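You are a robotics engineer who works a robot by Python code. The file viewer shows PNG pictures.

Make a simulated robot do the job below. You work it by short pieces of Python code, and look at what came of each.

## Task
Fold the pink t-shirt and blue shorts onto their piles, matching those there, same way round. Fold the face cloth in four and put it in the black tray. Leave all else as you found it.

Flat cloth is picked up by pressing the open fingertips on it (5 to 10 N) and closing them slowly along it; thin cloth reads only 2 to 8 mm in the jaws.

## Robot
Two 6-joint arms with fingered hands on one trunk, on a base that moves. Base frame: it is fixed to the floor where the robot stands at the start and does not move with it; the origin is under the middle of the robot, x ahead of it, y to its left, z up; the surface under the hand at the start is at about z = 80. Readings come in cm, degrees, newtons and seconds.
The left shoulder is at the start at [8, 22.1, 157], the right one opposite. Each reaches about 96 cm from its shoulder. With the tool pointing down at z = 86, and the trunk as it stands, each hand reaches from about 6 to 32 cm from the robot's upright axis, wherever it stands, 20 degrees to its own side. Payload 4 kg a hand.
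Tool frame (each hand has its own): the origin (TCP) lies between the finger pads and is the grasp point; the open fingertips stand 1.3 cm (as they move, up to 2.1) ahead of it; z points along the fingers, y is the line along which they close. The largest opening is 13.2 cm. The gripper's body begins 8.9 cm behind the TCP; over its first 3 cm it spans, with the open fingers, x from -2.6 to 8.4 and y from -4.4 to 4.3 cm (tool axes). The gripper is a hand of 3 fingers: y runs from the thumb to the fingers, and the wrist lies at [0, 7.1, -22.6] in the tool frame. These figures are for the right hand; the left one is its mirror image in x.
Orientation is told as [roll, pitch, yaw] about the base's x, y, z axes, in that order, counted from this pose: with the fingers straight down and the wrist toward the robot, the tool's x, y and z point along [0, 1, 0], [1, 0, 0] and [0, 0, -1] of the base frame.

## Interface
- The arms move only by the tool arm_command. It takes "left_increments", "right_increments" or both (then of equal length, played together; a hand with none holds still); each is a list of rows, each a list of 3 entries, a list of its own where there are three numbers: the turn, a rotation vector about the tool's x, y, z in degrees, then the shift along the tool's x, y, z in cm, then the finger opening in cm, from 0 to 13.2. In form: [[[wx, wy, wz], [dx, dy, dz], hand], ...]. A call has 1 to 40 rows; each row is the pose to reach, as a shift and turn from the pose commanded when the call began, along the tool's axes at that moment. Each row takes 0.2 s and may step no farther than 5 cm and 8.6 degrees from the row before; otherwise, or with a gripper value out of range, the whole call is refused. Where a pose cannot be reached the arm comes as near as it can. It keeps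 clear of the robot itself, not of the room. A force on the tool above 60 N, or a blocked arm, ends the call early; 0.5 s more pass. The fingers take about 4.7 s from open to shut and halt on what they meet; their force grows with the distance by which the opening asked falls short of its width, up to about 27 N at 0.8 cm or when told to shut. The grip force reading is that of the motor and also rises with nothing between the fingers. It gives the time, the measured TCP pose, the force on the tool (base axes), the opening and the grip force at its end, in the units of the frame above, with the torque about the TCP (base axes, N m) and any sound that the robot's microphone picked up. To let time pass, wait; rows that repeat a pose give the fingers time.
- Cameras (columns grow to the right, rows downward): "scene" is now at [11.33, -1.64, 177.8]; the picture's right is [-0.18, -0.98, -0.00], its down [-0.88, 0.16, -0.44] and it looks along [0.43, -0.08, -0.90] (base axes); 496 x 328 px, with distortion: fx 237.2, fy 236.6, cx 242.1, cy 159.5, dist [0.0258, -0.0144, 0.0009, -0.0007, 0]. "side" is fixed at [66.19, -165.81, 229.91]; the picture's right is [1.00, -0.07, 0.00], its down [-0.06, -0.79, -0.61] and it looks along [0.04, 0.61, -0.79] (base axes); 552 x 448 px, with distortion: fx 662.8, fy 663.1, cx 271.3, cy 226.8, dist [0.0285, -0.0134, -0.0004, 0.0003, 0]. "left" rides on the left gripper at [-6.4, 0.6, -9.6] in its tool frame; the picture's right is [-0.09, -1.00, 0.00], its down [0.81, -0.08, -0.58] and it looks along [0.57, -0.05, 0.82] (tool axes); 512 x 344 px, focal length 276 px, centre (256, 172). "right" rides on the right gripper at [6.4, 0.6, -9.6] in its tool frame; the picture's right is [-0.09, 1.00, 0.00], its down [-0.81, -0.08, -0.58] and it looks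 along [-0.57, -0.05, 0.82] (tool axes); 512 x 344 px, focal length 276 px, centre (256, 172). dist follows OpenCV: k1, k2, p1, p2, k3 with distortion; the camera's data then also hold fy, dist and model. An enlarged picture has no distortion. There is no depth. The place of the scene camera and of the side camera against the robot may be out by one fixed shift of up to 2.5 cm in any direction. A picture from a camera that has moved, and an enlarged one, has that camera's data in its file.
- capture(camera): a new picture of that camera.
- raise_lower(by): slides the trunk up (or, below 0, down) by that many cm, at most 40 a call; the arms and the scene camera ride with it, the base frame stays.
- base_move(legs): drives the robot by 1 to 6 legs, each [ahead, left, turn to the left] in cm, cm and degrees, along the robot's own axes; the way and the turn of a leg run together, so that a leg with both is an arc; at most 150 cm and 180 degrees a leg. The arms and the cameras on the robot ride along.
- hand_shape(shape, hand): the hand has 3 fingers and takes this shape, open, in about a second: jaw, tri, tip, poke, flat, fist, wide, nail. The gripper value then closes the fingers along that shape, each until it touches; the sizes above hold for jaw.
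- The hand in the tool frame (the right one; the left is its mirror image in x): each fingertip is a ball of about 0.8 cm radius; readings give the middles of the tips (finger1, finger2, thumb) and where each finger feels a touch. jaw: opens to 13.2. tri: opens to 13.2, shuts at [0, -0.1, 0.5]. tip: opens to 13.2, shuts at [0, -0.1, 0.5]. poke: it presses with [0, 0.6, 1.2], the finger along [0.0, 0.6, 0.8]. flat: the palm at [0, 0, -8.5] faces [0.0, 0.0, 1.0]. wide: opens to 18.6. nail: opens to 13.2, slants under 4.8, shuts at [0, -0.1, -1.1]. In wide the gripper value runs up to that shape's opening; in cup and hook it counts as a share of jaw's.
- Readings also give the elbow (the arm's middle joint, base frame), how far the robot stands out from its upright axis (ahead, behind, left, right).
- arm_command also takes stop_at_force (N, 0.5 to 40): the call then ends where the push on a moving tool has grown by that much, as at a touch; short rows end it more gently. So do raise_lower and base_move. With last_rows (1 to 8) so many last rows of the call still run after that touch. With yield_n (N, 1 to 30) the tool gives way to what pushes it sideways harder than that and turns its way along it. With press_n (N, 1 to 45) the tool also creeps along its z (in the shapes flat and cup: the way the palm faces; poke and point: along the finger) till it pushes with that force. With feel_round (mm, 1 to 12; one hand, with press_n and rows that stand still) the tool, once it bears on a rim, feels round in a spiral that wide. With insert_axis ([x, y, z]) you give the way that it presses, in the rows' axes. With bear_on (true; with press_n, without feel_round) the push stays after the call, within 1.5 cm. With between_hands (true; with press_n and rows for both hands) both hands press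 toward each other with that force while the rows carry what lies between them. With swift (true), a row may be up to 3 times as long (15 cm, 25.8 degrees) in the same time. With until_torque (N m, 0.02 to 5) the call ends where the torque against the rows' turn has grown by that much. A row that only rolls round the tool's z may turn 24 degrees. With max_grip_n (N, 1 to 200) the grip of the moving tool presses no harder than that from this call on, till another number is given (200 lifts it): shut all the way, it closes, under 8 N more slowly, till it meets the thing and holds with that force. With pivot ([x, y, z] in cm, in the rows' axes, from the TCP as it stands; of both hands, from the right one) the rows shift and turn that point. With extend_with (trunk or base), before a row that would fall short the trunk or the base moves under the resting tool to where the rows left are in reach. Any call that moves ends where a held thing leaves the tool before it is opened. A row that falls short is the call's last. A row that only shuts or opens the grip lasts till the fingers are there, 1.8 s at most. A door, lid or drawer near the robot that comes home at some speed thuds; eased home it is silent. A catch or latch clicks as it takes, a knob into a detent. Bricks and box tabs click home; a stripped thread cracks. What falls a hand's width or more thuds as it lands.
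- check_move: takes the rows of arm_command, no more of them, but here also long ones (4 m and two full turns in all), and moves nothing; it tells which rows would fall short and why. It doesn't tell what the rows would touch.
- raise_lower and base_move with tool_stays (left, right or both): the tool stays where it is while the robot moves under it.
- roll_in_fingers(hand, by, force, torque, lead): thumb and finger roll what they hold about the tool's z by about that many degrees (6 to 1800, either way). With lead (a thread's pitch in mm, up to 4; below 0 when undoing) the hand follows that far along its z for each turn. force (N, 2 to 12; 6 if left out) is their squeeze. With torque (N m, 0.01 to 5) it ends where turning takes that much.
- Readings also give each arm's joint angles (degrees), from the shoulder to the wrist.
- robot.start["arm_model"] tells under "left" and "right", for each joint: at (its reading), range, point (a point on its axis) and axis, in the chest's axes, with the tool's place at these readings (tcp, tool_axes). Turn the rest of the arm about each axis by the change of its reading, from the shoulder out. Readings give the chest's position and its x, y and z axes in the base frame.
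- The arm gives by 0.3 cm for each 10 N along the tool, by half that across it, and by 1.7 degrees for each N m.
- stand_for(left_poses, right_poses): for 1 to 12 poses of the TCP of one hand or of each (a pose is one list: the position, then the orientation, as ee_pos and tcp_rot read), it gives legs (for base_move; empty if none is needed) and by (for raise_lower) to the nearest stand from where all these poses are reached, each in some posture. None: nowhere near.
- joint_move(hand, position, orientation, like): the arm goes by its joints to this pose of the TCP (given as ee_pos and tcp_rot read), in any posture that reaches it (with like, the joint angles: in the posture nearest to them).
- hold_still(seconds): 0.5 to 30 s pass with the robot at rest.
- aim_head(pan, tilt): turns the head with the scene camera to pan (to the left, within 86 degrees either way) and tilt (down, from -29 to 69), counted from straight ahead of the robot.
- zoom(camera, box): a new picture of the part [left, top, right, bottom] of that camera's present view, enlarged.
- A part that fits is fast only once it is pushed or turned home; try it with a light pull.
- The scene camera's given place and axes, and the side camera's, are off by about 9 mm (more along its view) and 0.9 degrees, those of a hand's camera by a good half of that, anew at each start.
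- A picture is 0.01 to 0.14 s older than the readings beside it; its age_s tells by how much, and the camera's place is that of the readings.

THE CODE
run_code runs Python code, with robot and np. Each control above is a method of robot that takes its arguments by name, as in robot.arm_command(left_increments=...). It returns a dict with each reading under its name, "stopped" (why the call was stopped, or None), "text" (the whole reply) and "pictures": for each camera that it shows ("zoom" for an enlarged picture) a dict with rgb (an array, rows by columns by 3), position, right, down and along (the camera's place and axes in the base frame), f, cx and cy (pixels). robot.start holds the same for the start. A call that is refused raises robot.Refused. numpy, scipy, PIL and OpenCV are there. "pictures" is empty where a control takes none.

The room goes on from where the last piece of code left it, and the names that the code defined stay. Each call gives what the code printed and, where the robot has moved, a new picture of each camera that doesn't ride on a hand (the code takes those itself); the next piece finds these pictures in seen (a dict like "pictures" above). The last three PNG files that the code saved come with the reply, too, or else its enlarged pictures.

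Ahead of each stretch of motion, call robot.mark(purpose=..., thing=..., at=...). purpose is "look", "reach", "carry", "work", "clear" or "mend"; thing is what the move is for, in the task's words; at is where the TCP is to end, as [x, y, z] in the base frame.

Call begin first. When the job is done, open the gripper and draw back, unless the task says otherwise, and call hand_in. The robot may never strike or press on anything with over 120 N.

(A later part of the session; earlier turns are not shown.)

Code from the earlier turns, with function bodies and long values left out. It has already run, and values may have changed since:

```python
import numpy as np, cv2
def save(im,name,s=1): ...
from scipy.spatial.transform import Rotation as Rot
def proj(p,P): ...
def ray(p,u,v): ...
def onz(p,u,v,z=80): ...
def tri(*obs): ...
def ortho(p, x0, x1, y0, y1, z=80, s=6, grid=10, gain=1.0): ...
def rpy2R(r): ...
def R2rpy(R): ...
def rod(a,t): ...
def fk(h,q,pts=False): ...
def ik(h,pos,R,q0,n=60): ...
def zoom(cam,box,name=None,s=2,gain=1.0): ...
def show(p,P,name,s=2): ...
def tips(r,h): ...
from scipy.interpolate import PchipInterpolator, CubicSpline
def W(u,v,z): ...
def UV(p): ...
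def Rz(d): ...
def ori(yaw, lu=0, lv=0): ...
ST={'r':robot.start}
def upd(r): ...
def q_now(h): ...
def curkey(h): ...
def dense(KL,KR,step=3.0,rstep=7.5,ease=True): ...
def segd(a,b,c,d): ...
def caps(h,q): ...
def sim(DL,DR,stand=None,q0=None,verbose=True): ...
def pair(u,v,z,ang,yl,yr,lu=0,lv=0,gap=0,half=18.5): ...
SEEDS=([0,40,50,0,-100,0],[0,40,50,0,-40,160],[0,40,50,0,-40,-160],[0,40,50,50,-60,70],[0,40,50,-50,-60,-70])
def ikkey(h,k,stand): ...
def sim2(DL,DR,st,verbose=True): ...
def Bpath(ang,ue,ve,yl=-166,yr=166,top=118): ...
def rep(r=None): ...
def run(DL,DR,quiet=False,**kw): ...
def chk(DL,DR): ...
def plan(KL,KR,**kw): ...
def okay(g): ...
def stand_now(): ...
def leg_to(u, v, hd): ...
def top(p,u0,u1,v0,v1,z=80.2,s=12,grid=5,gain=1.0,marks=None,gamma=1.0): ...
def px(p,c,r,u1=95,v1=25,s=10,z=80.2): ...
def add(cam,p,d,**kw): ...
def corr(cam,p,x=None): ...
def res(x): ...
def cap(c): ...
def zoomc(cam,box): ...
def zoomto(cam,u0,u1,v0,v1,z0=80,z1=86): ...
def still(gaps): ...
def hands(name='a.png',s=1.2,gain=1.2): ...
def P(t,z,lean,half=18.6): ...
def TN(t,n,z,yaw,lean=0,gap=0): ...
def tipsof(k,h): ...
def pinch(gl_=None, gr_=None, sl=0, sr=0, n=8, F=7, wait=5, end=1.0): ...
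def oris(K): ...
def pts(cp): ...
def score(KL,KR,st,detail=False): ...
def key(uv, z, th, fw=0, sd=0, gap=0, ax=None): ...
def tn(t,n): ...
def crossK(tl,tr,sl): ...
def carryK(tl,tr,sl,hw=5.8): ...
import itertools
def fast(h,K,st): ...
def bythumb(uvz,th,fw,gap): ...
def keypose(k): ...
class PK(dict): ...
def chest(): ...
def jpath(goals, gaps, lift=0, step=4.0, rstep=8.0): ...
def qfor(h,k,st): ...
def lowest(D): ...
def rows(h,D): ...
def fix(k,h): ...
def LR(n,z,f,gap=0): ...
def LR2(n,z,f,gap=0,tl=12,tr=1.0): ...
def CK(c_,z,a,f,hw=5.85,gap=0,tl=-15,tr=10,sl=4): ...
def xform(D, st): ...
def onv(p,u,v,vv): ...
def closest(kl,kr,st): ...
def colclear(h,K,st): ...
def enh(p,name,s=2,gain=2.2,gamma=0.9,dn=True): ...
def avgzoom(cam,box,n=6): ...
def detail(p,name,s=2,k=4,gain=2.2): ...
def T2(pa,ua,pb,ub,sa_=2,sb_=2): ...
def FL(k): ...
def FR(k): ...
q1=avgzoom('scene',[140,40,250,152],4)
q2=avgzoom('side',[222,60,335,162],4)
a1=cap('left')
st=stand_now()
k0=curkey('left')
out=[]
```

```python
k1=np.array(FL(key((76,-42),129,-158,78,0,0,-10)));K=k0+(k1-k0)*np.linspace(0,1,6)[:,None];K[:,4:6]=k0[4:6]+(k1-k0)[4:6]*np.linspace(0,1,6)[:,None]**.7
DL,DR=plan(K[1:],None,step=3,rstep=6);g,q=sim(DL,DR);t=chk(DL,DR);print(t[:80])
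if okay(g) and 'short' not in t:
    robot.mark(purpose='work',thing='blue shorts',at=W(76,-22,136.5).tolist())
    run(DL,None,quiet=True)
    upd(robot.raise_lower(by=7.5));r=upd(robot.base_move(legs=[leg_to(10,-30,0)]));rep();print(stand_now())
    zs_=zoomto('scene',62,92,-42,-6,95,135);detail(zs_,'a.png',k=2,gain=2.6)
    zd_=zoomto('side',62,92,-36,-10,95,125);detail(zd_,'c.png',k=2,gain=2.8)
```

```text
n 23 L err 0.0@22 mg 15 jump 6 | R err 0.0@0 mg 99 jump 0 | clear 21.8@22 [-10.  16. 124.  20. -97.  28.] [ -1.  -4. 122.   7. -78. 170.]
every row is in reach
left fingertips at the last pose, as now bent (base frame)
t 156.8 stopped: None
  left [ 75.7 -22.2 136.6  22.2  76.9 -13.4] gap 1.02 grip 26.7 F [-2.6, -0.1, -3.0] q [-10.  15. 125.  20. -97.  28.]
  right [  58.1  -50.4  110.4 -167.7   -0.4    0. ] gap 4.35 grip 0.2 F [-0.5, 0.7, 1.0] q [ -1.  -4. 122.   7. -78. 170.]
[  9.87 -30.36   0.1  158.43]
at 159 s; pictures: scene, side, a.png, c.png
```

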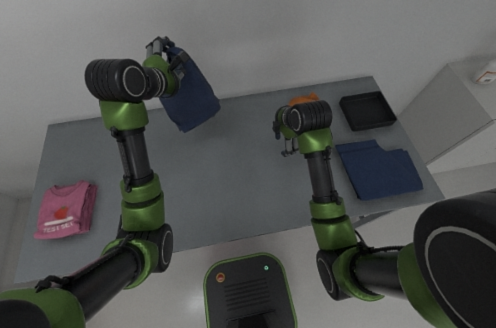

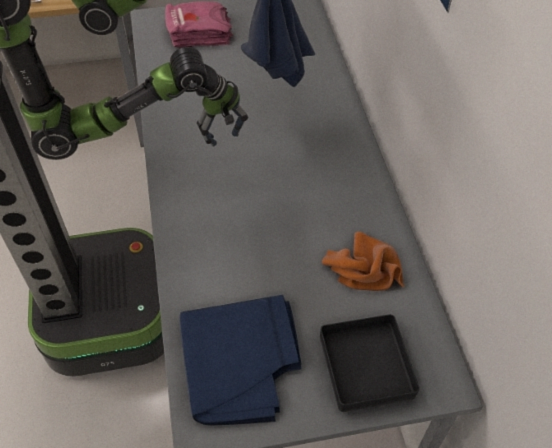

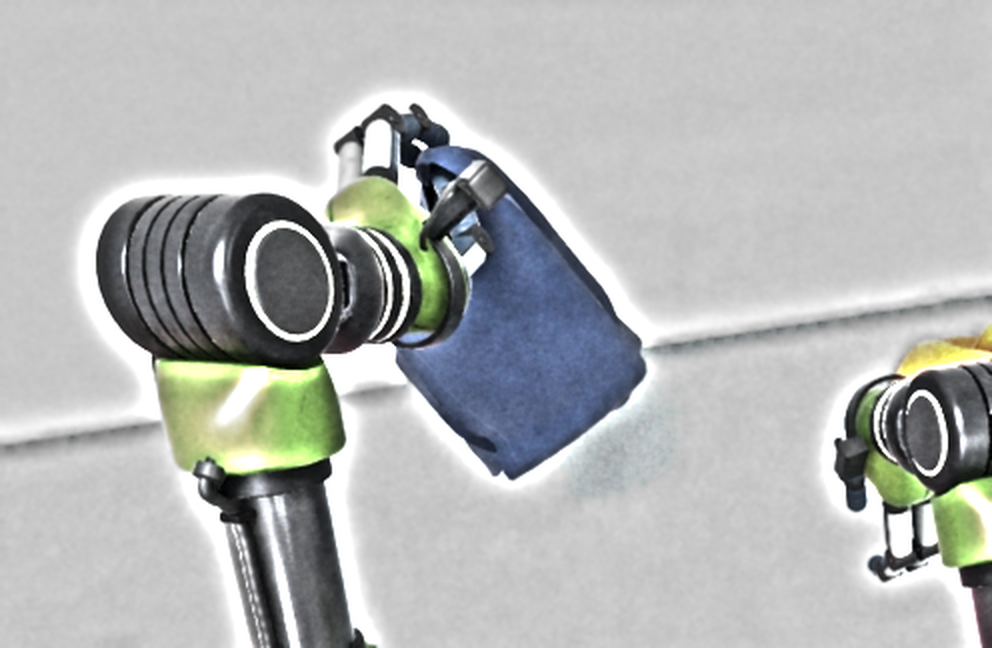

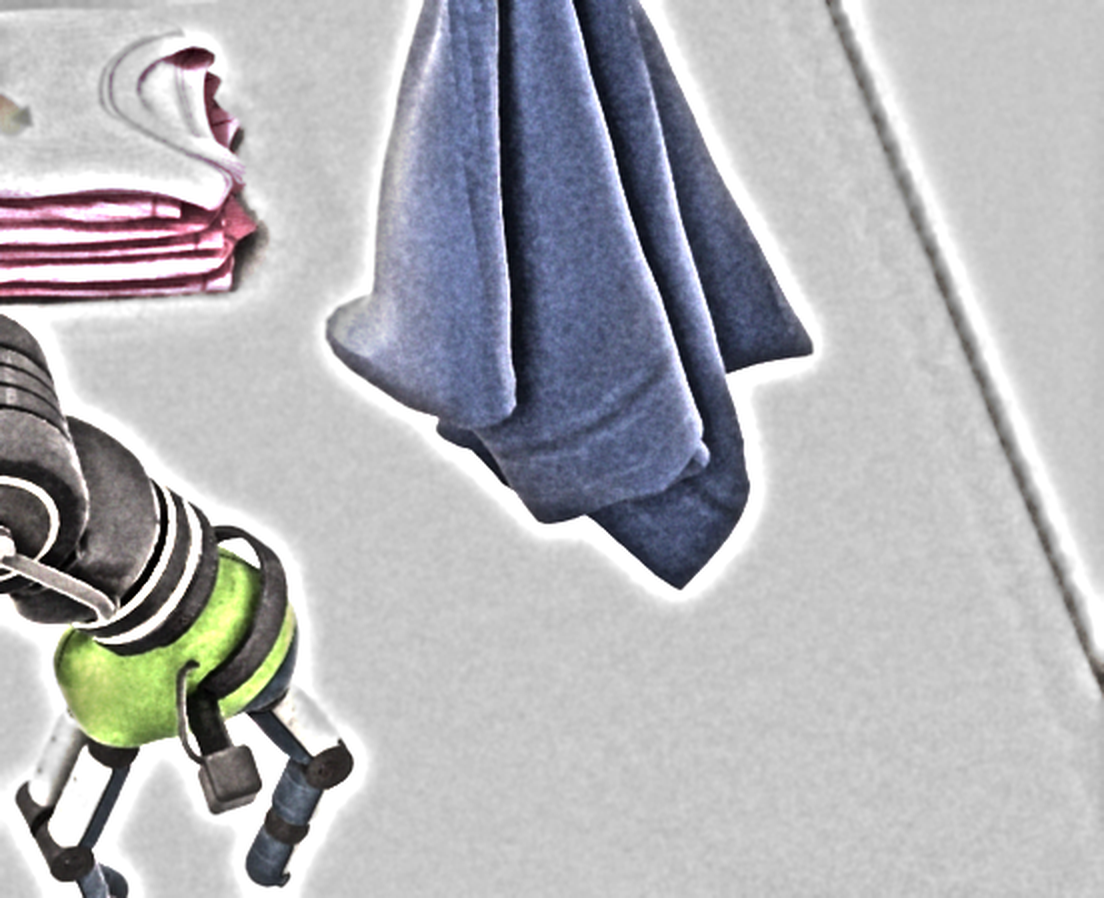

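```python
for zz in (98,100,102,104): print(zz,UV(onz(zd_,340,294,zz)),UV(onz(zd_,275,260,zz+2)),UV(onz(zd_,354,228,zz+2)),UV(onz(zd_,407,176,zz)))
print(T2(zs_,(510,478),zd_,(437,428)),T2(zs_,(645,365),zd_,(510,415)))
def pk(pos,zdir,ydir,gap):
    z=np.array(zdir,float);z/=np.linalg.norm(z);y=np.array(ydir,float);y-=z*(y@z);y/=np.linalg.norm(y)
    return PK(p=W(*pos),R=Rz(6.2)@np.stack([np.cross(y,z),y,z],1),g=gap)
def dirv(az,el): az,el=np.radians([az,el]);return np.array([np.cos(az)*np.cos(el),np.sin(az)*np.cos(el),np.sin(el)])
def curpk(h): r=ST['r'];return PK(p=np.array(r[h+'_ee_pos']),R=rpy2R(r[h+'_tcp_rot']),g=ST.get(h+'_gap',13.2))
def topk(k):
    p,R=keypose(k);return PK(p=p,R=R,g=k[6])
def plan2(KL,KR,step=3.0,rstep=7.5):
    Ks={h:[curpk(h)]+[topk(k) for k in K] for h,K in (('left',KL),('right',KR)) if K is not None}
    ang=lambda a,b:np.degrees(Rot.from_matrix(a['R'].T@b['R']).magnitude())
    dd=np.max([[max(np.linalg.norm(a['p']-b['p'])/step,ang(a,b)/rstep,abs(a['g']-b['g'])/.7,.5) for a,b in zip(K,K[1:])] for K in Ks.values()],0)
    t=np.r_[0,np.cumsum(dd)];n=int(np.ceil(t[-1]))+2
    while True:
        v=np.ones(n)
        if n>3: v[0]=v[-1]=.4;v[1]=v[-2]=.8
        s=np.minimum(np.cumsum(v)/v.sum()*t[-1],t[-1]);out={};ok=True
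        for h,K in Ks.items():
            P_=PchipInterpolator(t,[np.r_[k['p'],k['g']] for k in K],axis=0)(s)
            Q=Rot.from_matrix([k['R'] for k in K]).as_quat()
            for i in range(1,len(Q)):
                if Q[i]@Q[i-1]<0: Q[i]*=-1
            Rs=Rot.from_quat(PchipInterpolator(t,Q,axis=0)(s)).as_matrix()
            D=[PK(p=p[:3],R=R,g=p[3]) for p,R in zip(P_,Rs)];F=[K[0]]+D
            if any(np.linalg.norm(a['p']-b['p'])>4.9 or ang(a,b)>8.4 for a,b in zip(F,F[1:])): ok=False
            out[h]=D
        if ok: return out.get('left'),out.get('right')
        n+=1
kv=pk((68,-38,104),dirv(50,0),dirv(-40,0),7)
DL,DR=plan2(None,[kv]);g,q=sim(DL,DR);print(chk(DL,DR)[:200])
```

```text
98 [ 83.7 -22.7  98. ] [ 78.3 -19.4 100. ] [ 86.2 -16.3 100. ] [93.4 -7.4 98. ]
100 [ 83.1 -25.  100. ] [ 77.8 -21.8 102. ] [ 85.7 -18.7 102. ] [ 92.7  -9.9 100. ]
102 [ 82.6 -27.3 102. ] [ 77.4 -24.1 104. ] [ 85.1 -21.1 104. ] [ 92.  -12.4 102. ]
104 [ 82.  -29.5 104. ] [ 76.9 -26.5 106. ] [ 84.5 -23.5 106. ] [ 91.3 -14.9 104. ]
(array([ 72.9, -19.6, 105.8]), np.float64(0.35)) (array([ 73.8, -33.3, 117.3]), np.float64(0.1))
n 22 L err 0.0@0 mg 99 jump 0 | R err 0.0@0 mg 4 jump 17 | clear 21.8@0 [-10.  15. 125.  20. -97.  28.] [ 10.  14.  48.  85. -99. -28.]
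every row is in reach
right fingertips at the last pose, as now bent (base frame): [[74.4, -31.4, 105.3], [74.4, -31.4, 102.9], [69.3, -28.1, 104.1]]
at 162 s; pictures: scene, side
```

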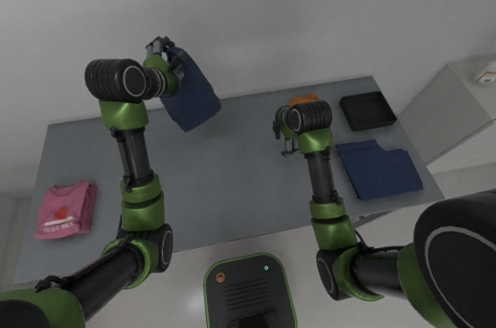

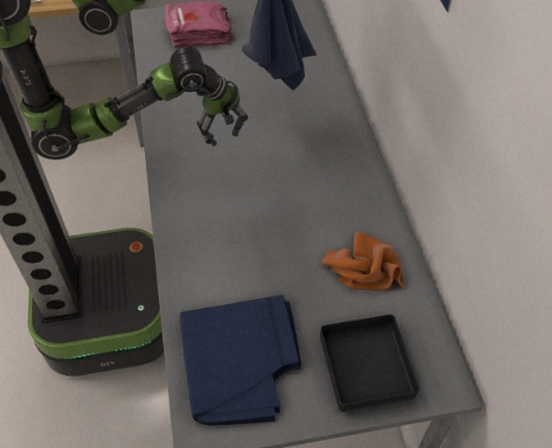

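```python
def reach(h,k):
    C,Rc=chest();p,R=keypose(k);best=None
    for q0 in [q_now(h)]+list(SEEDS):
        q,e_,mg=ik(h,Rc.T@(p-C),Rc.T@R,q0,50)
        if best is None or e_<best[1]-.05: best=(q.round(),round(e_,1),round(mg))
        if e_<.05:break
    return best
for u,z,ln in ((72,143,88),(72,147,95),(75,147,90),(70,142,92)):
    print(u,z,ln,reach('left',key((u,-22),z,-158,ln,0,0,-10)))
    for az,el in ((30,0),(45,0),(45,15),(60,10)):
        print('    ',az,el,reach('right',pk((u+7,-25,z-34),dirv(az,el),dirv(az-90,0),7)))
```

```text
72 143 88 (array([-11.,  13., 135.,  20., -95.,  28.]), np.float64(0.0), 12)
     30 0 (array([-12.,  18.,  52., 102., -59., -23.]), np.float64(0.0), 50)
     45 0 (array([ -7.,  29.,  35.,  95., -79., -27.]), np.float64(0.0), 33)
     45 15 (array([ -8.,  28.,  32., 106., -84., -42.]), np.float64(3.1), 30)
     60 10 (array([ -5.,  32.,  30.,  94., -97., -33.]), np.float64(5.3), 18)
72 147 95 (array([-11.,  14., 137.,  20., -91.,  26.]), np.float64(0.0), 10)
     30 0 (array([-12.,  15.,  64.,  97., -58., -13.]), np.float64(0.0), 57)
     45 0 (array([ -7.,  24.,  51.,  93., -78., -16.]), np.float64(0.0), 37)
     45 15 (array([ -8.,  39.,  12., 106., -88., -50.]), np.float64(0.3), 10)
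     60 10 (array([ -5.,  34.,  31.,  95., -97., -30.]), np.float64(2.8), 18)
75 147 90 (array([-10.,  20., 131.,  21., -97.,  28.]), np.float64(0.0), 16)
     30 0 (array([-12.,  21.,  56.,  98., -59., -16.]), np.float64(0.0), 54)
     45 0 (array([ -7.,  31.,  38.,  94., -79., -21.]), np.float64(0.0), 36)
     45 15 (array([ -7.,  34.,  27., 106., -85., -41.]), np.float64(2.6), 25)
     60 10 (array([ -4.,  37.,  27.,  94., -98., -31.]), np.float64(5.1), 17)
70 142 92 (array([-11.,   6., 138.,  19., -88.,  25.]), np.float64(0.0), 9)
     30 0 (array([-13.,  15.,  55., 102., -59., -23.]), np.float64(0.0), 53)
     45 0 (array([ -8.,  25.,  40.,  95., -78., -26.]), np.float64(0.0), 37)
     45 15 (array([ -8.,  28.,  27., 107., -86., -46.]), np.float64(2.8), 25)
     60 10 (array([ -5.,  31.,  30.,  94., -97., -35.]), np.float64(4.6), 18)
at 162 s; pictures: none, as the robot has not moved
```

```python
kl=key((71,-22),146,-158,94,0,0,-10);kv=pk((63,-38,115),dirv(45,0),dirv(-45,0),7)
DL,DR=plan2([kl],[kv]);g,q=sim(DL,DR);t=chk(DL,DR);print(t[:100])
if okay(g) and 'short' not in t:
    robot.mark(purpose='reach',thing='blue shorts waist corner',at=W(77,-25,111).tolist())
    run(DL,DR)
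    b1=cap('right');detail(b1,'b.png',k=1.5,gain=2)
    zd_=zoomc('side',[225,0,330,85]);detail(zd_,'c.png',k=2,gain=2.8)
```

```text
n 21 L err 0.0@18 mg 9 jump 1 | R err 0.0@20 mg 4 jump 17 | clear 21.8@0 [-11.  12. 138.  19. -91.  27.] [ 11.  -5.  91.  90. -96.  -3.]
every row is in reach
left fingertips at the last pose, as now bent (base frame): [[73.1, -14.3, 147
t 170.2 stopped: None
  left [ 71.  -21.5 145.9  22.3  92.4 -16.3] gap 1.02 grip 26.9 F [-3.1, 0.0, -4.2] q [-11.  12. 139.  20. -92.  27.]
  right [ 63.  -37.6 115.  -45.1  63.9  63.5] gap 6.85 grip 0.0 F [0.0, 0.7, -3.4] q [ 11.  -5.  92.  90. -95.  -3.]
at 170 s; pictures: scene, side, b.png, c.png
```

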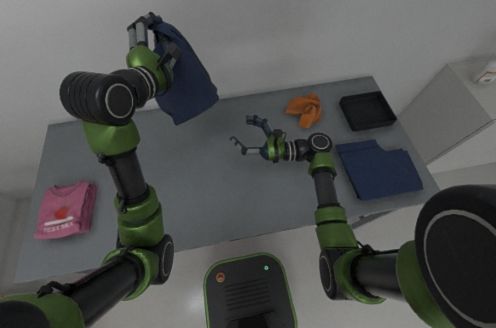

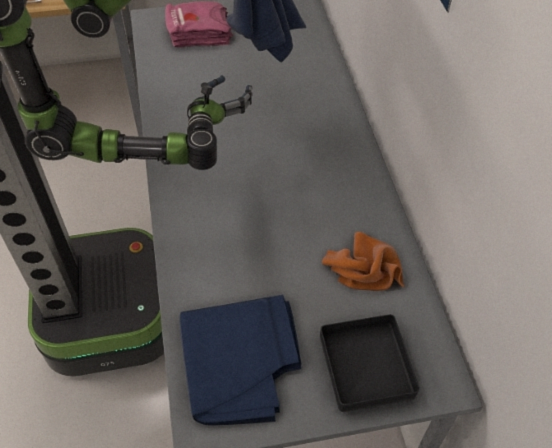

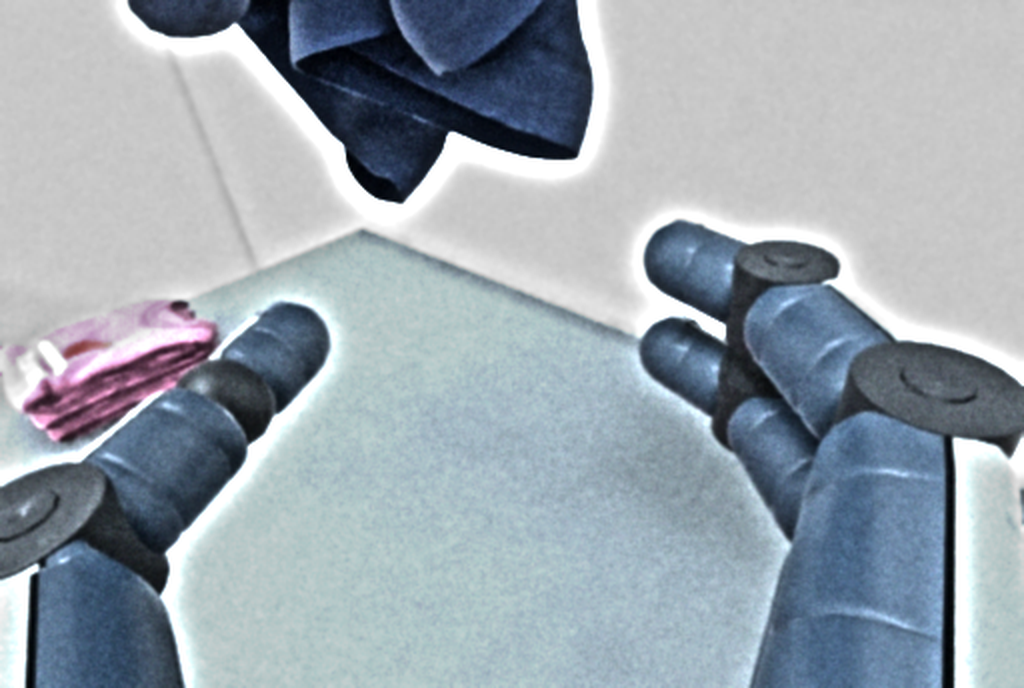

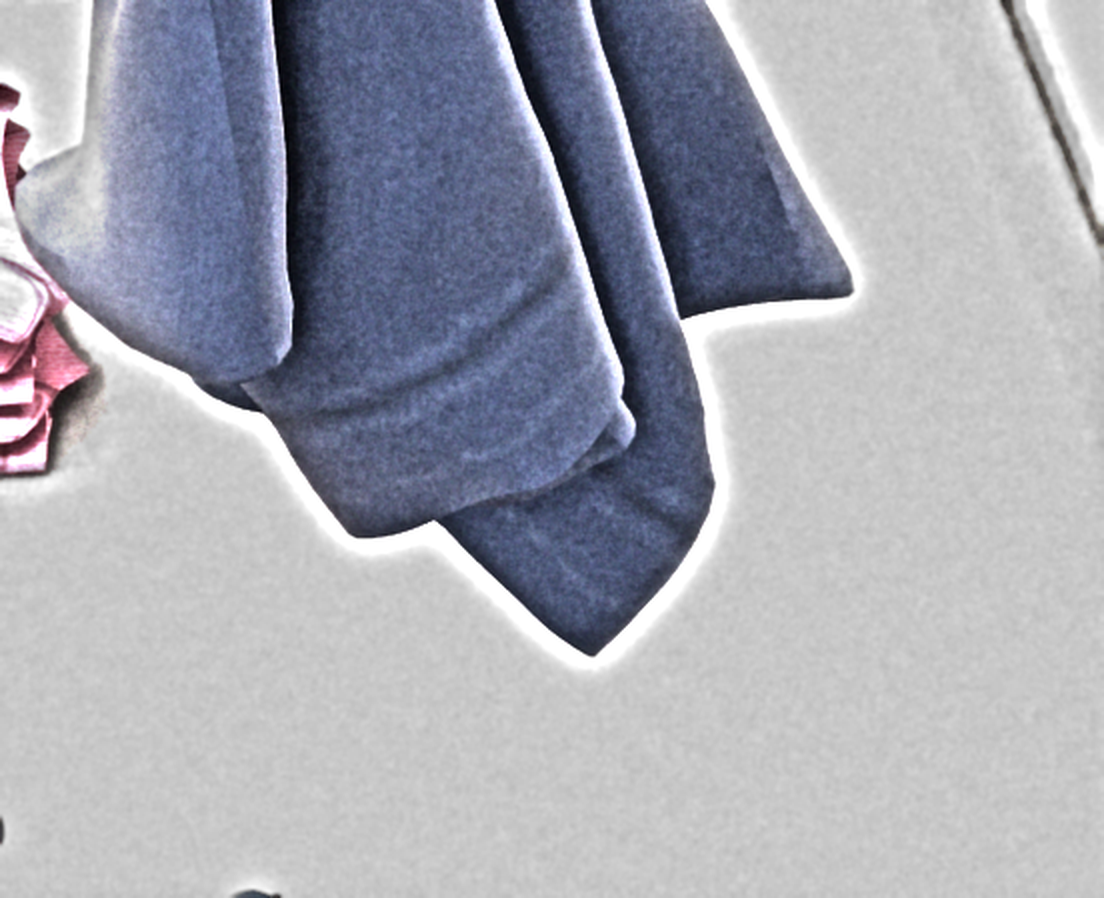

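```python
zr=avgzoom('right',[50,0,320,120],3);detail(zr,'b.png',k=1.5,gain=2.6)
zd2=zoomc('side',[225,0,330,85]);detail(zd2,'c.png',k=2,gain=2.8)
print(np.abs(zd2['rgb'].astype(float)-zd_['rgb']).mean())
for ua in ((578,155),(402,202),(440,72),(297,65),(185,35),(592,85)):
    print(ua,[(ub,T2(b1,ua,zd_,ub)) for ub in ((593,655),(355,535),(632,440),(853,295),(250,382),(715,485)) if T2(b1,ua,zd_,ub)[1]<0.7])
```

```text
1.7993568638843163
(578, 155) [((593, 655), (array([ 77.3, -28.4, 113.7]), np.float64(0.05)))]
(402, 202) [((355, 535), (array([ 72.7, -19.6, 111.3]), np.float64(0.15)))]
(440, 72) [((355, 535), (array([ 71. , -27.6, 118.1]), np.float64(0.48)))]
(297, 65) []
(185, 35) []
(592, 85) [((715, 485), (array([ 81.2, -26. , 116.2]), np.float64(0.37)))]
at 170 s; pictures: b.png, c.png
```

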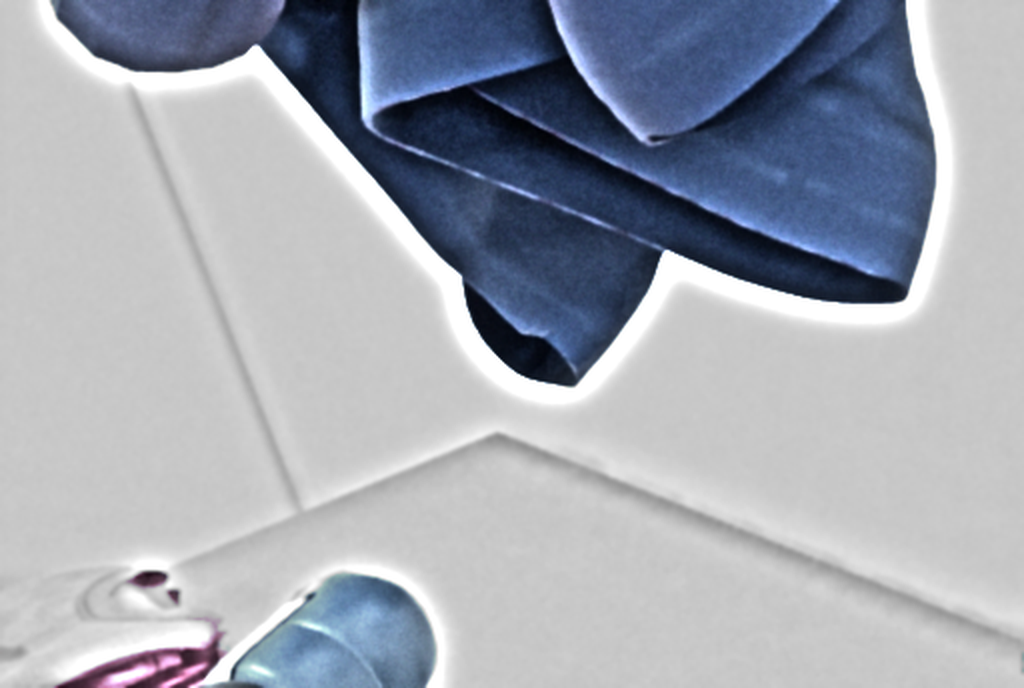

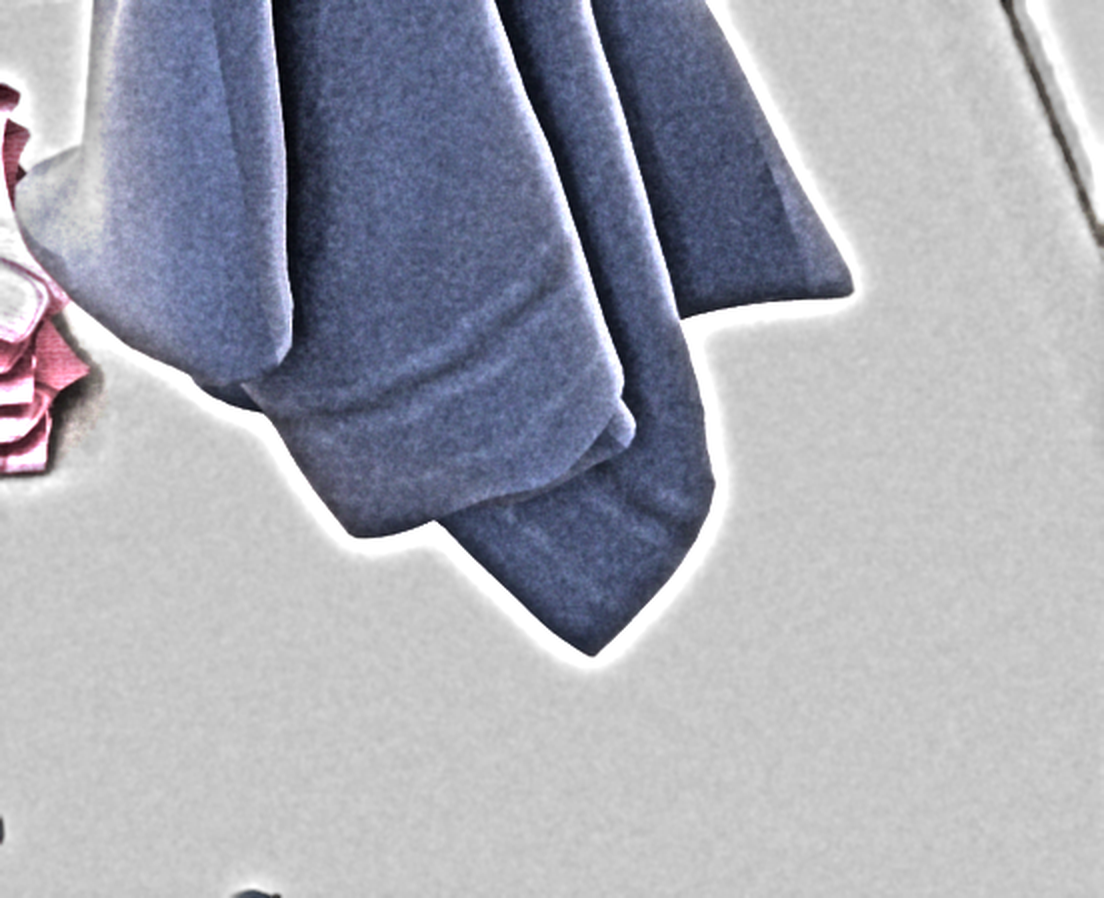

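```python
def epi(pa,a0,a1_,pb,ub):
    best=min(((T2(pa,np.array(a0)+(np.array(a1_)-a0)*s,pb,ub),s) for s in np.linspace(0,1,60)),key=lambda x:x[0][1]);return best
print(epi(zr,(908,290),(470,90),zd2,(437,520)),epi(zr,(908,290),(470,90),zd2,(515,592)))
print(epi(zr,(908,290),(938,150),zd2,(690,545)),epi(zr,(938,150),(905,0),zd2,(715,485)))
Wc=np.array([77.3,-28.4,113.7]);pw=epi(zr,(908,290),(470,90),zd2,(437,520))[0][0];ps=epi(zr,(908,290),(938,150),zd2,(690,545))[0][0]
ew=(pw-Wc)/np.linalg.norm(pw-Wc);es=(ps-Wc)/np.linalg.norm(ps-Wc);nr=np.cross(ew,es);nr/=np.linalg.norm(nr);print(ew,es,nr,np.degrees(np.arccos(ew@es)))
if nr[1]>0:nr=-nr
G=Wc+2.0*ew+2.0*es+nr*-0.3
for a in (0,10,20,30,45):
    zdir=np.cos(np.radians(a))*es-np.sin(np.radians(a))*ew;print(a,zdir,reach('right',pk(G,zdir,nr,5)))
```

```text
((array([ 73.7, -25.8, 116.4]), np.float64(0.03)), np.float64(0.4406779661016949)) ((array([ 75.5, -27.3, 115.1]), np.float64(0.04)), np.float64(0.2033898305084746))
((array([ 80.1, -27. , 115.6]), np.float64(0.01)), np.float64(0.7627118644067796)) ((array([ 80.9, -26.5, 117. ]), np.float64(0.01)), np.float64(0.2033898305084746))
[-0.69  0.5   0.52] [0.76 0.38 0.52] [ 0.06  0.76 -0.65] 93.946942392038
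0 [0.76 0.38 0.52] (array([-16.,  13.,  58., 112., -39., -85.]), np.float64(0.0), 52)
10 [0.87 0.29 0.42] (array([-19.,   9.,  68., 103., -27., -67.]), np.float64(0.0), 61)
20 [0.96 0.19 0.31] (array([-23.,   6.,  76.,  78., -17., -36.]), np.float64(0.0), 71)
30 [1.01 0.08 0.19] (array([-26.,   6.,  81.,  31., -15.,  18.]), np.float64(0.0), 66)
45 [ 1.03 -0.08 -0.  ] (array([-31.,   7.,  87.,  -6., -29.,  64.]), np.float64(0.0), 60)
at 170 s; pictures: none, as the robot has not moved
```

```python
for dz in (0,4,7):
  print(dz,reach('left',key((71,-21.5),146+dz,-158,96,0,0,-10)))
  for a in (0,10,20,30):
    zdir=np.cos(np.radians(a))*es-np.sin(np.radians(a))*ew;Gz=G+[0,0,dz]
    print('  ',a,reach('right',pk(Gz,zdir,-nr,5)),reach('right',pk(Gz-8*zdir,zdir,-nr,5)))
print(q_now('right'))
```

```text
0 (array([-11.,  11., 138.,  19., -88.,  25.]), np.float64(0.0), 9)
   0 (array([ -28.,   24.,   32., -156.,  -96.,   35.]), np.float64(4.1), 8) (array([ -28.,   20.,   27., -155., -104.,   39.]), np.float64(3.3), 9)
   10 (array([ -31.,   27.,   27., -147.,  -96.,   28.]), np.float64(2.2), 17) (array([ -33.,   28.,   12., -143., -109.,   35.]), np.float64(0.3), 6)
   20 (array([ -35.,   33.,   17., -137.,  -98.,   24.]), np.float64(0.0), 15) (array([ -39.,   15.,   42., -136.,  -95.,   16.]), np.float64(0.0), 20)
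   30 (array([ -38.,   25.,   37., -129.,  -90.,    7.]), np.float64(0.0), 25) (array([ -44.,   12.,   54., -127.,  -92.,    1.]), np.float64(0.0), 23)
4 (array([-11.,  17., 139.,  19., -96.,  28.]), np.float64(0.0), 8)
   0 (array([ -28.,   31.,   22., -155., -100.,   37.]), np.float64(1.3), 9) (array([ -28.,   29.,   12., -153., -110.,   42.]), np.float64(0.2), 5)
   10 (array([ -31.,   27.,   32., -146.,  -93.,   26.]), np.float64(0.0), 18) (array([ -33.,   14.,   45., -145.,  -93.,   24.]), np.float64(0.0), 19)
   20 (array([ -35.,   22.,   45., -138.,  -86.,   12.]), np.float64(0.0), 26) (array([ -39.,   10.,   58., -136.,  -88.,    9.]), np.float64(0.0), 27)
   30 (array([ -38.,   20.,   53., -129.,  -83.,   -1.]), np.float64(0.0), 32) (array([ -44.,    9.,   66., -127.,  -86.,   -6.]), np.float64(0.0), 29)
7 (array([ -11.,   22.,  140.,   20., -101.,   30.]), np.float64(0.0), 7)
   0 (array([ -28.,   28.,   31., -155.,  -95.,   34.]), np.float64(0.0), 9) (array([ -28.,   17.,   40., -154.,  -96.,   35.]), np.float64(0.0), 10)
   10 (array([ -31.,   21.,   47., -146.,  -85.,   21.]), np.float64(0.0), 18) (array([ -33.,   10.,   57., -145.,  -87.,   20.]), np.float64(0.0), 19)
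   20 (array([ -35.,   18.,   56., -137.,  -80.,    7.]), np.float64(0.0), 27) (array([ -39.,    7.,   67., -135.,  -83.,    4.]), np.float64(0.0), 29)
   30 (array([ -38.,   18.,   62., -128.,  -79.,   -6.]), np.float64(0.0), 36) (array([ -44.,    7.,   74., -126.,  -83.,  -11.]), np.float64(0.0), 32)
[ 10.6  -5.2  92.1  89.7 -95.3  -3.4]
at 170 s; pictures: none, as the robot has not moved
```

```python
zdir=np.cos(np.radians(8))*es-np.sin(np.radians(8))*ew
DL,DR=plan2(None,[pk(G-13*zdir+[0,-3,0],zdir+[0,.15,-.15],nr+[.1,0,-.2],5.5),pk(G-6*zdir,zdir,nr,5)],step=2.5);g,q=sim(DL,DR);t=chk(DL,DR);print(t[:100])
if okay(g) and 'short' not in t:
    run(DL,DR)
    b1=cap('right');show(dict(b1,rgb=np.clip(b1['rgb']*2.,0,255).astype(np.uint8)),[W(*Wc),W(*G),W(*pw),W(*ps)],'b.png')
    zd_=zoomc('side',[225,0,330,85]);detail(zd_,'c.png',k=2,gain=2.5)
```

```text
n 12 L err 0.0@0 mg 99 jump 0 | R err 0.0@9 mg 21 jump 9 | clear 26.0@11 [-11.  12. 139.  20. -92.  27.] [-18.   2.  71. 110. -30. -77.]
every row is in reach
right fingertips at the last pose, as now bent (base frame): [[74.6, -22.7, 11
t 174.0 stopped: None
  left [ 71.  -21.4 145.9  22.4  92.5 -16.3] gap 1.02 grip 27.0 F [-3.0, 0.2, -4.0] q [-11.  12. 139.  20. -92.  27.]
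  right [ 72.3 -28.3 112.9 -23.5 108.5  40. ] gap 4.99 grip 0.1 F [0.1, -1.1, -3.7] q [-18.   1.  72. 109. -30. -76.]
at 174 s; pictures: scene, side, b.png, c.png
```

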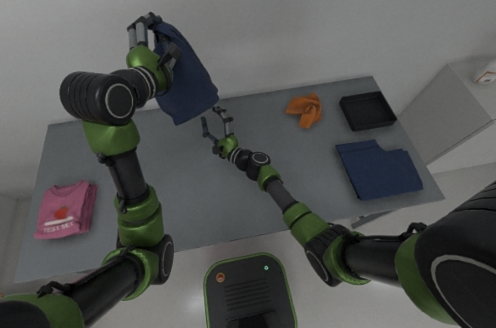

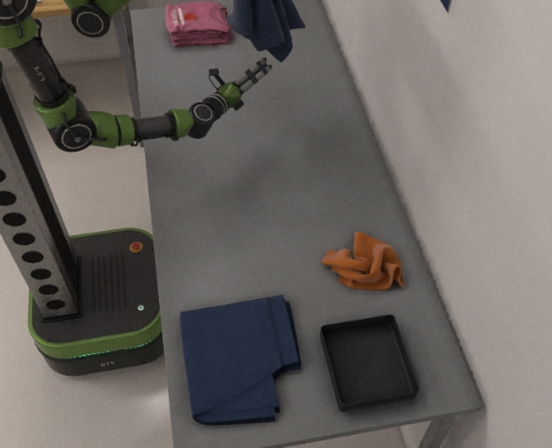

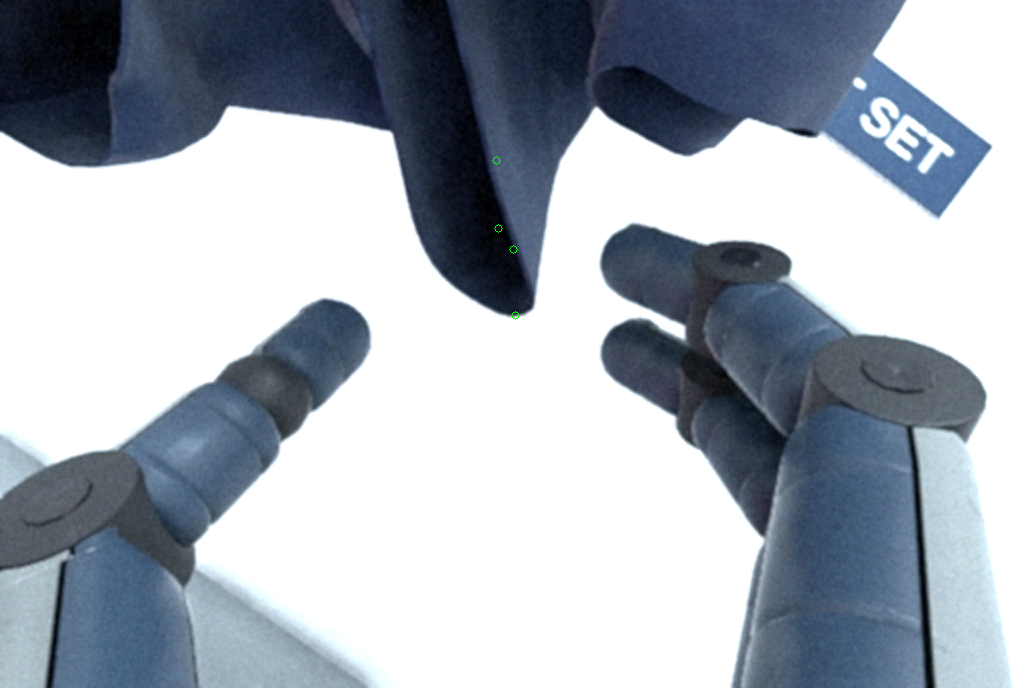

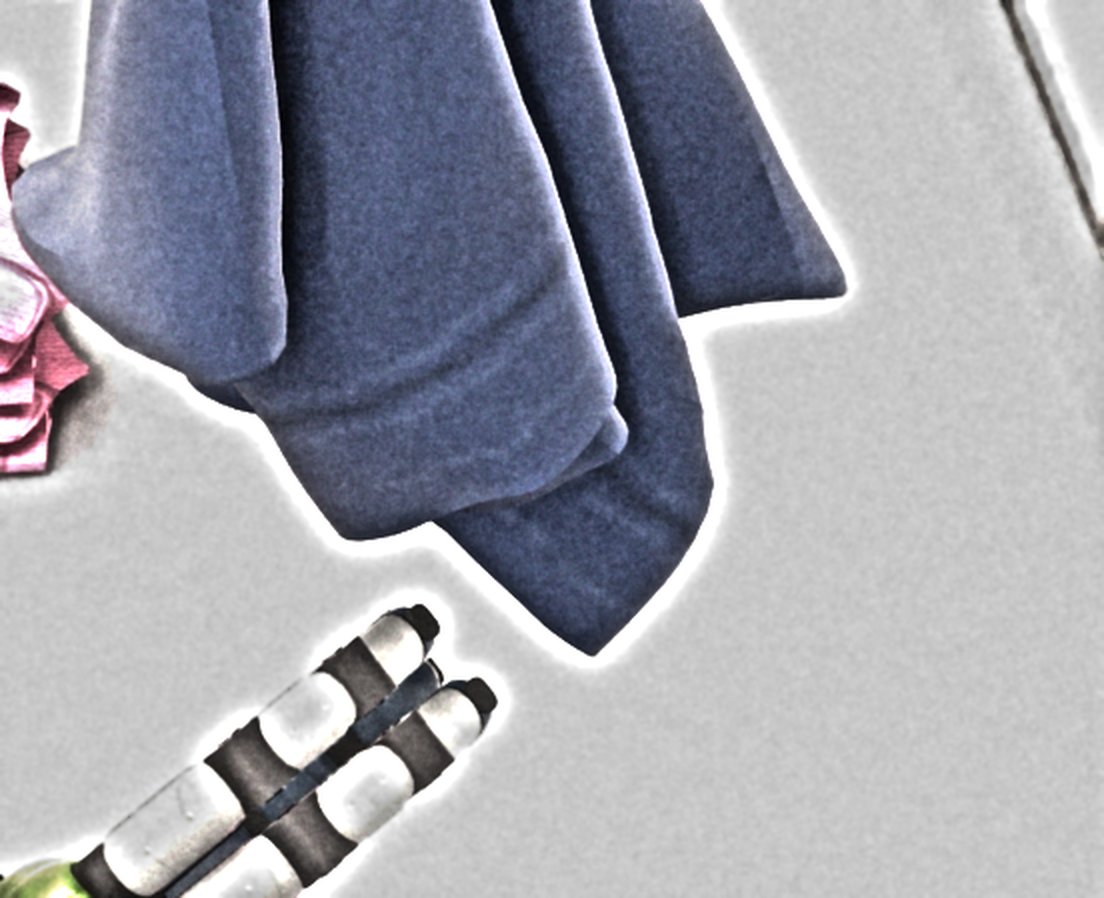

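```python
G2=G-0.5*nr+0.2*zdir
DL,DR=plan2(None,[pk(G2-3*zdir,zdir,nr,5),pk(G2,zdir,nr,4.6)],step=2)
DR+= [pk(G2,zdir,nr,g_) for g_ in (3.9,3.2,2.5,1.8,1.1,.4,0,0)]
run(DL,DR)
b1=cap('right');enh(b1,'b.png',gain=2)
zd_=zoomc('side',[225,0,330,85]);detail(zd_,'c.png',k=2,gain=2.5)
```

```text
t 177.8 stopped: None
  left [ 71.  -21.4 145.9  22.4  92.5 -16.3] gap 1.02 grip 27.1 F [-2.8, 0.4, -4.5] q [-11.  12. 139.  20. -92.  27.]
  right [ 77.6 -26.  115.4 -23.7 109.2  39.4] gap 1.06 grip 27.0 F [-0.2, -1.3, -3.0] q [-19.  10.  67. 107. -28. -73.]
at 179 s; pictures: scene, side, b.png, c.png
```

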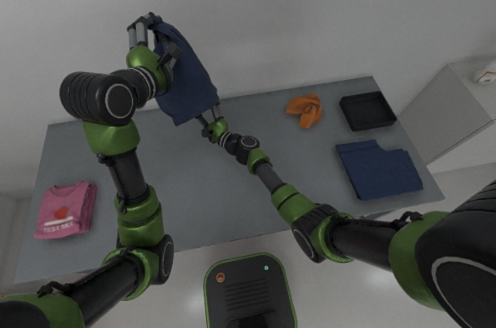

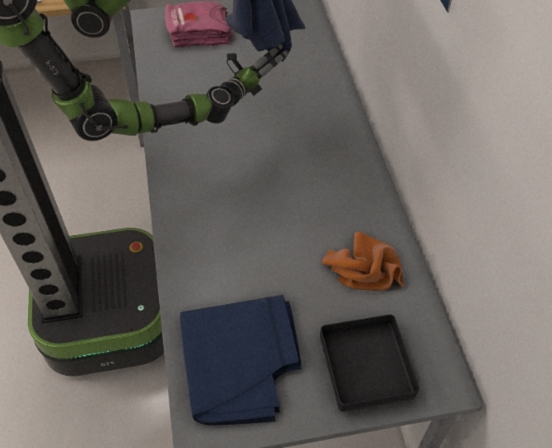

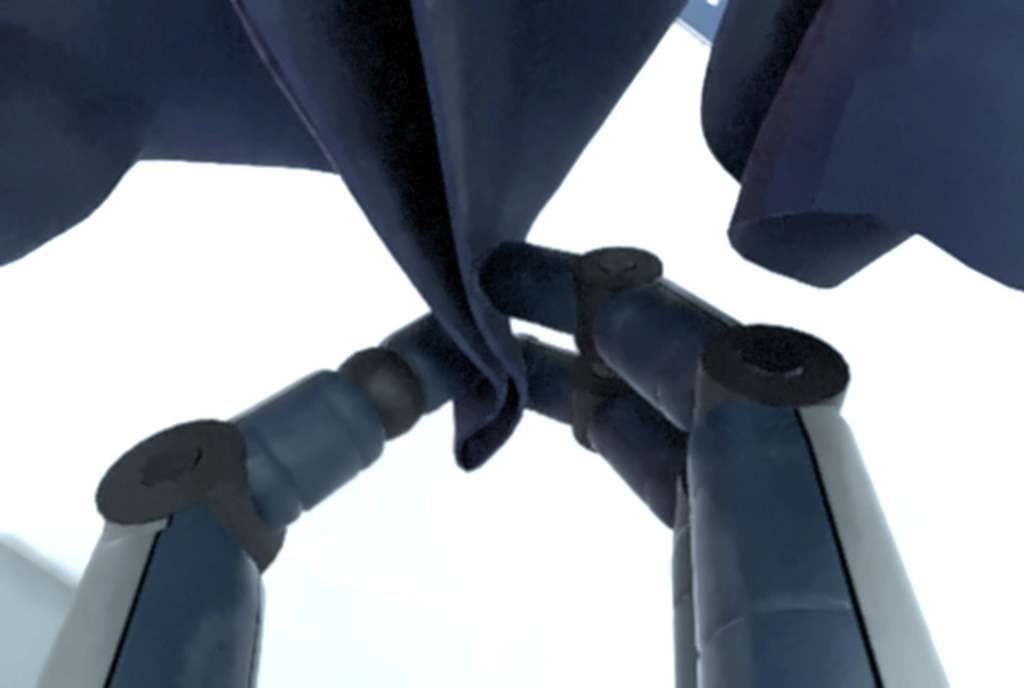

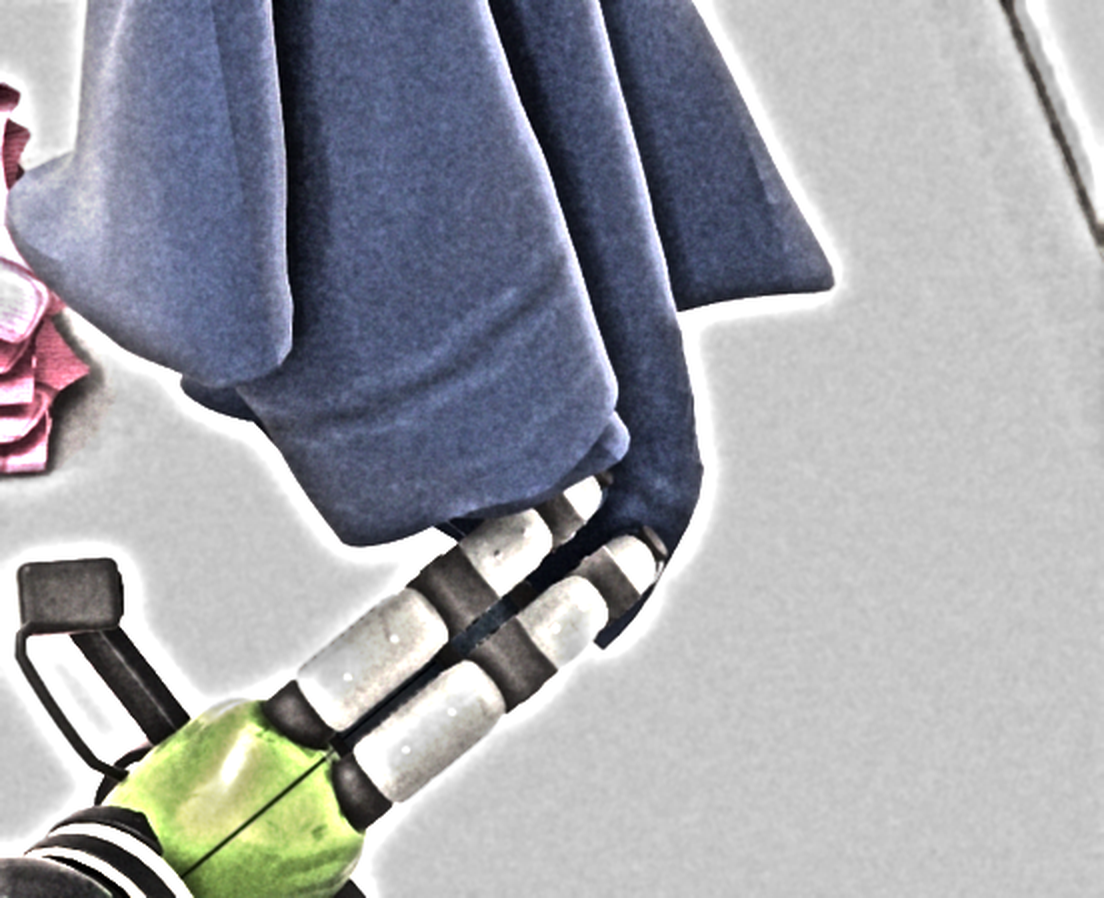

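```python
KR=[pk((77,-36,122),(.93,.2,.25),(0,-.5,.85),0),pk((75,-39,136),(1,.05,0),(0,-.15,1),0),pk((73,-38,148),(1,0,-.05),(0,0,1),0),pk((73,-38,150),(1,0,-.05),(0,0,1),0),pk((73,-38,150),(1,0,-.05),(0,0,1),0)]
KL=[key((71,-17,144),141,-158,90,0,0,-10),key((70,-15),134,-158,82,0,0,-10),key((70,-19),128,-155,76,0,0,-10),key((69,-17),127,-150,72,0,5,-10),key((60,-6),118,-140,75,0,5.5,-25)]
KL[0]=key((71,-17),142,-158,90,0,0,-10)
DL,DR=plan2(KL,KR,step=2.5);g,q=sim(DL,DR);t=chk(DL,DR);print(t[:100]);print(max(np.linalg.norm(a['p']-b['p']) for a,b in zip(DL,DR) if a['g']<1))
if okay(g) and 'short' not in t:
    robot.mark(purpose='work',thing='blue shorts',at=W(73,-38,150).tolist())
    run(DL,DR)
    zs_=zoomto('scene',60,88,-55,-22,85,145);detail(zs_,'a.png',k=2,gain=2.6)
    zd_=zoomto('side',58,90,-50,-26,80,130);detail(zd_,'c.png',k=2,gain=2.8)
    a1=cap('left');detail(a1,'b.png',k=1.5,gain=2)
```

```text
n 32 L err 0.0@6 mg 9 jump 7 | R err 0.0@1 mg 0 jump 16 | clear 10.3@13 [  33.  -11.  117.   65. -105.    1.] [ -23.   28.  133.  -18. -115.    8.]
every row is in reach
left fingertips at the last pose, as now bent (base frame): [[61.1, 0.5, 119.4
31.232375389485803
t 187.0 stopped: None
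  left [ 60.1  -6.  118.1  39.9  68.2 -31.5] gap 5.44 grip 0.1 F [-2.9, -0.1, -1.5] q [  33.  -11.  117.   65. -105.    1.]
  right [ 73.1 -38.1 149.9  -0.2  87.1   0. ] gap 0.77 grip 27.0 F [0.7, -0.8, -5.7] q [ -23.   28.  133.  -19. -115.    8.]
at 190 s; pictures: scene, side, a.png, c.png, b.png
```

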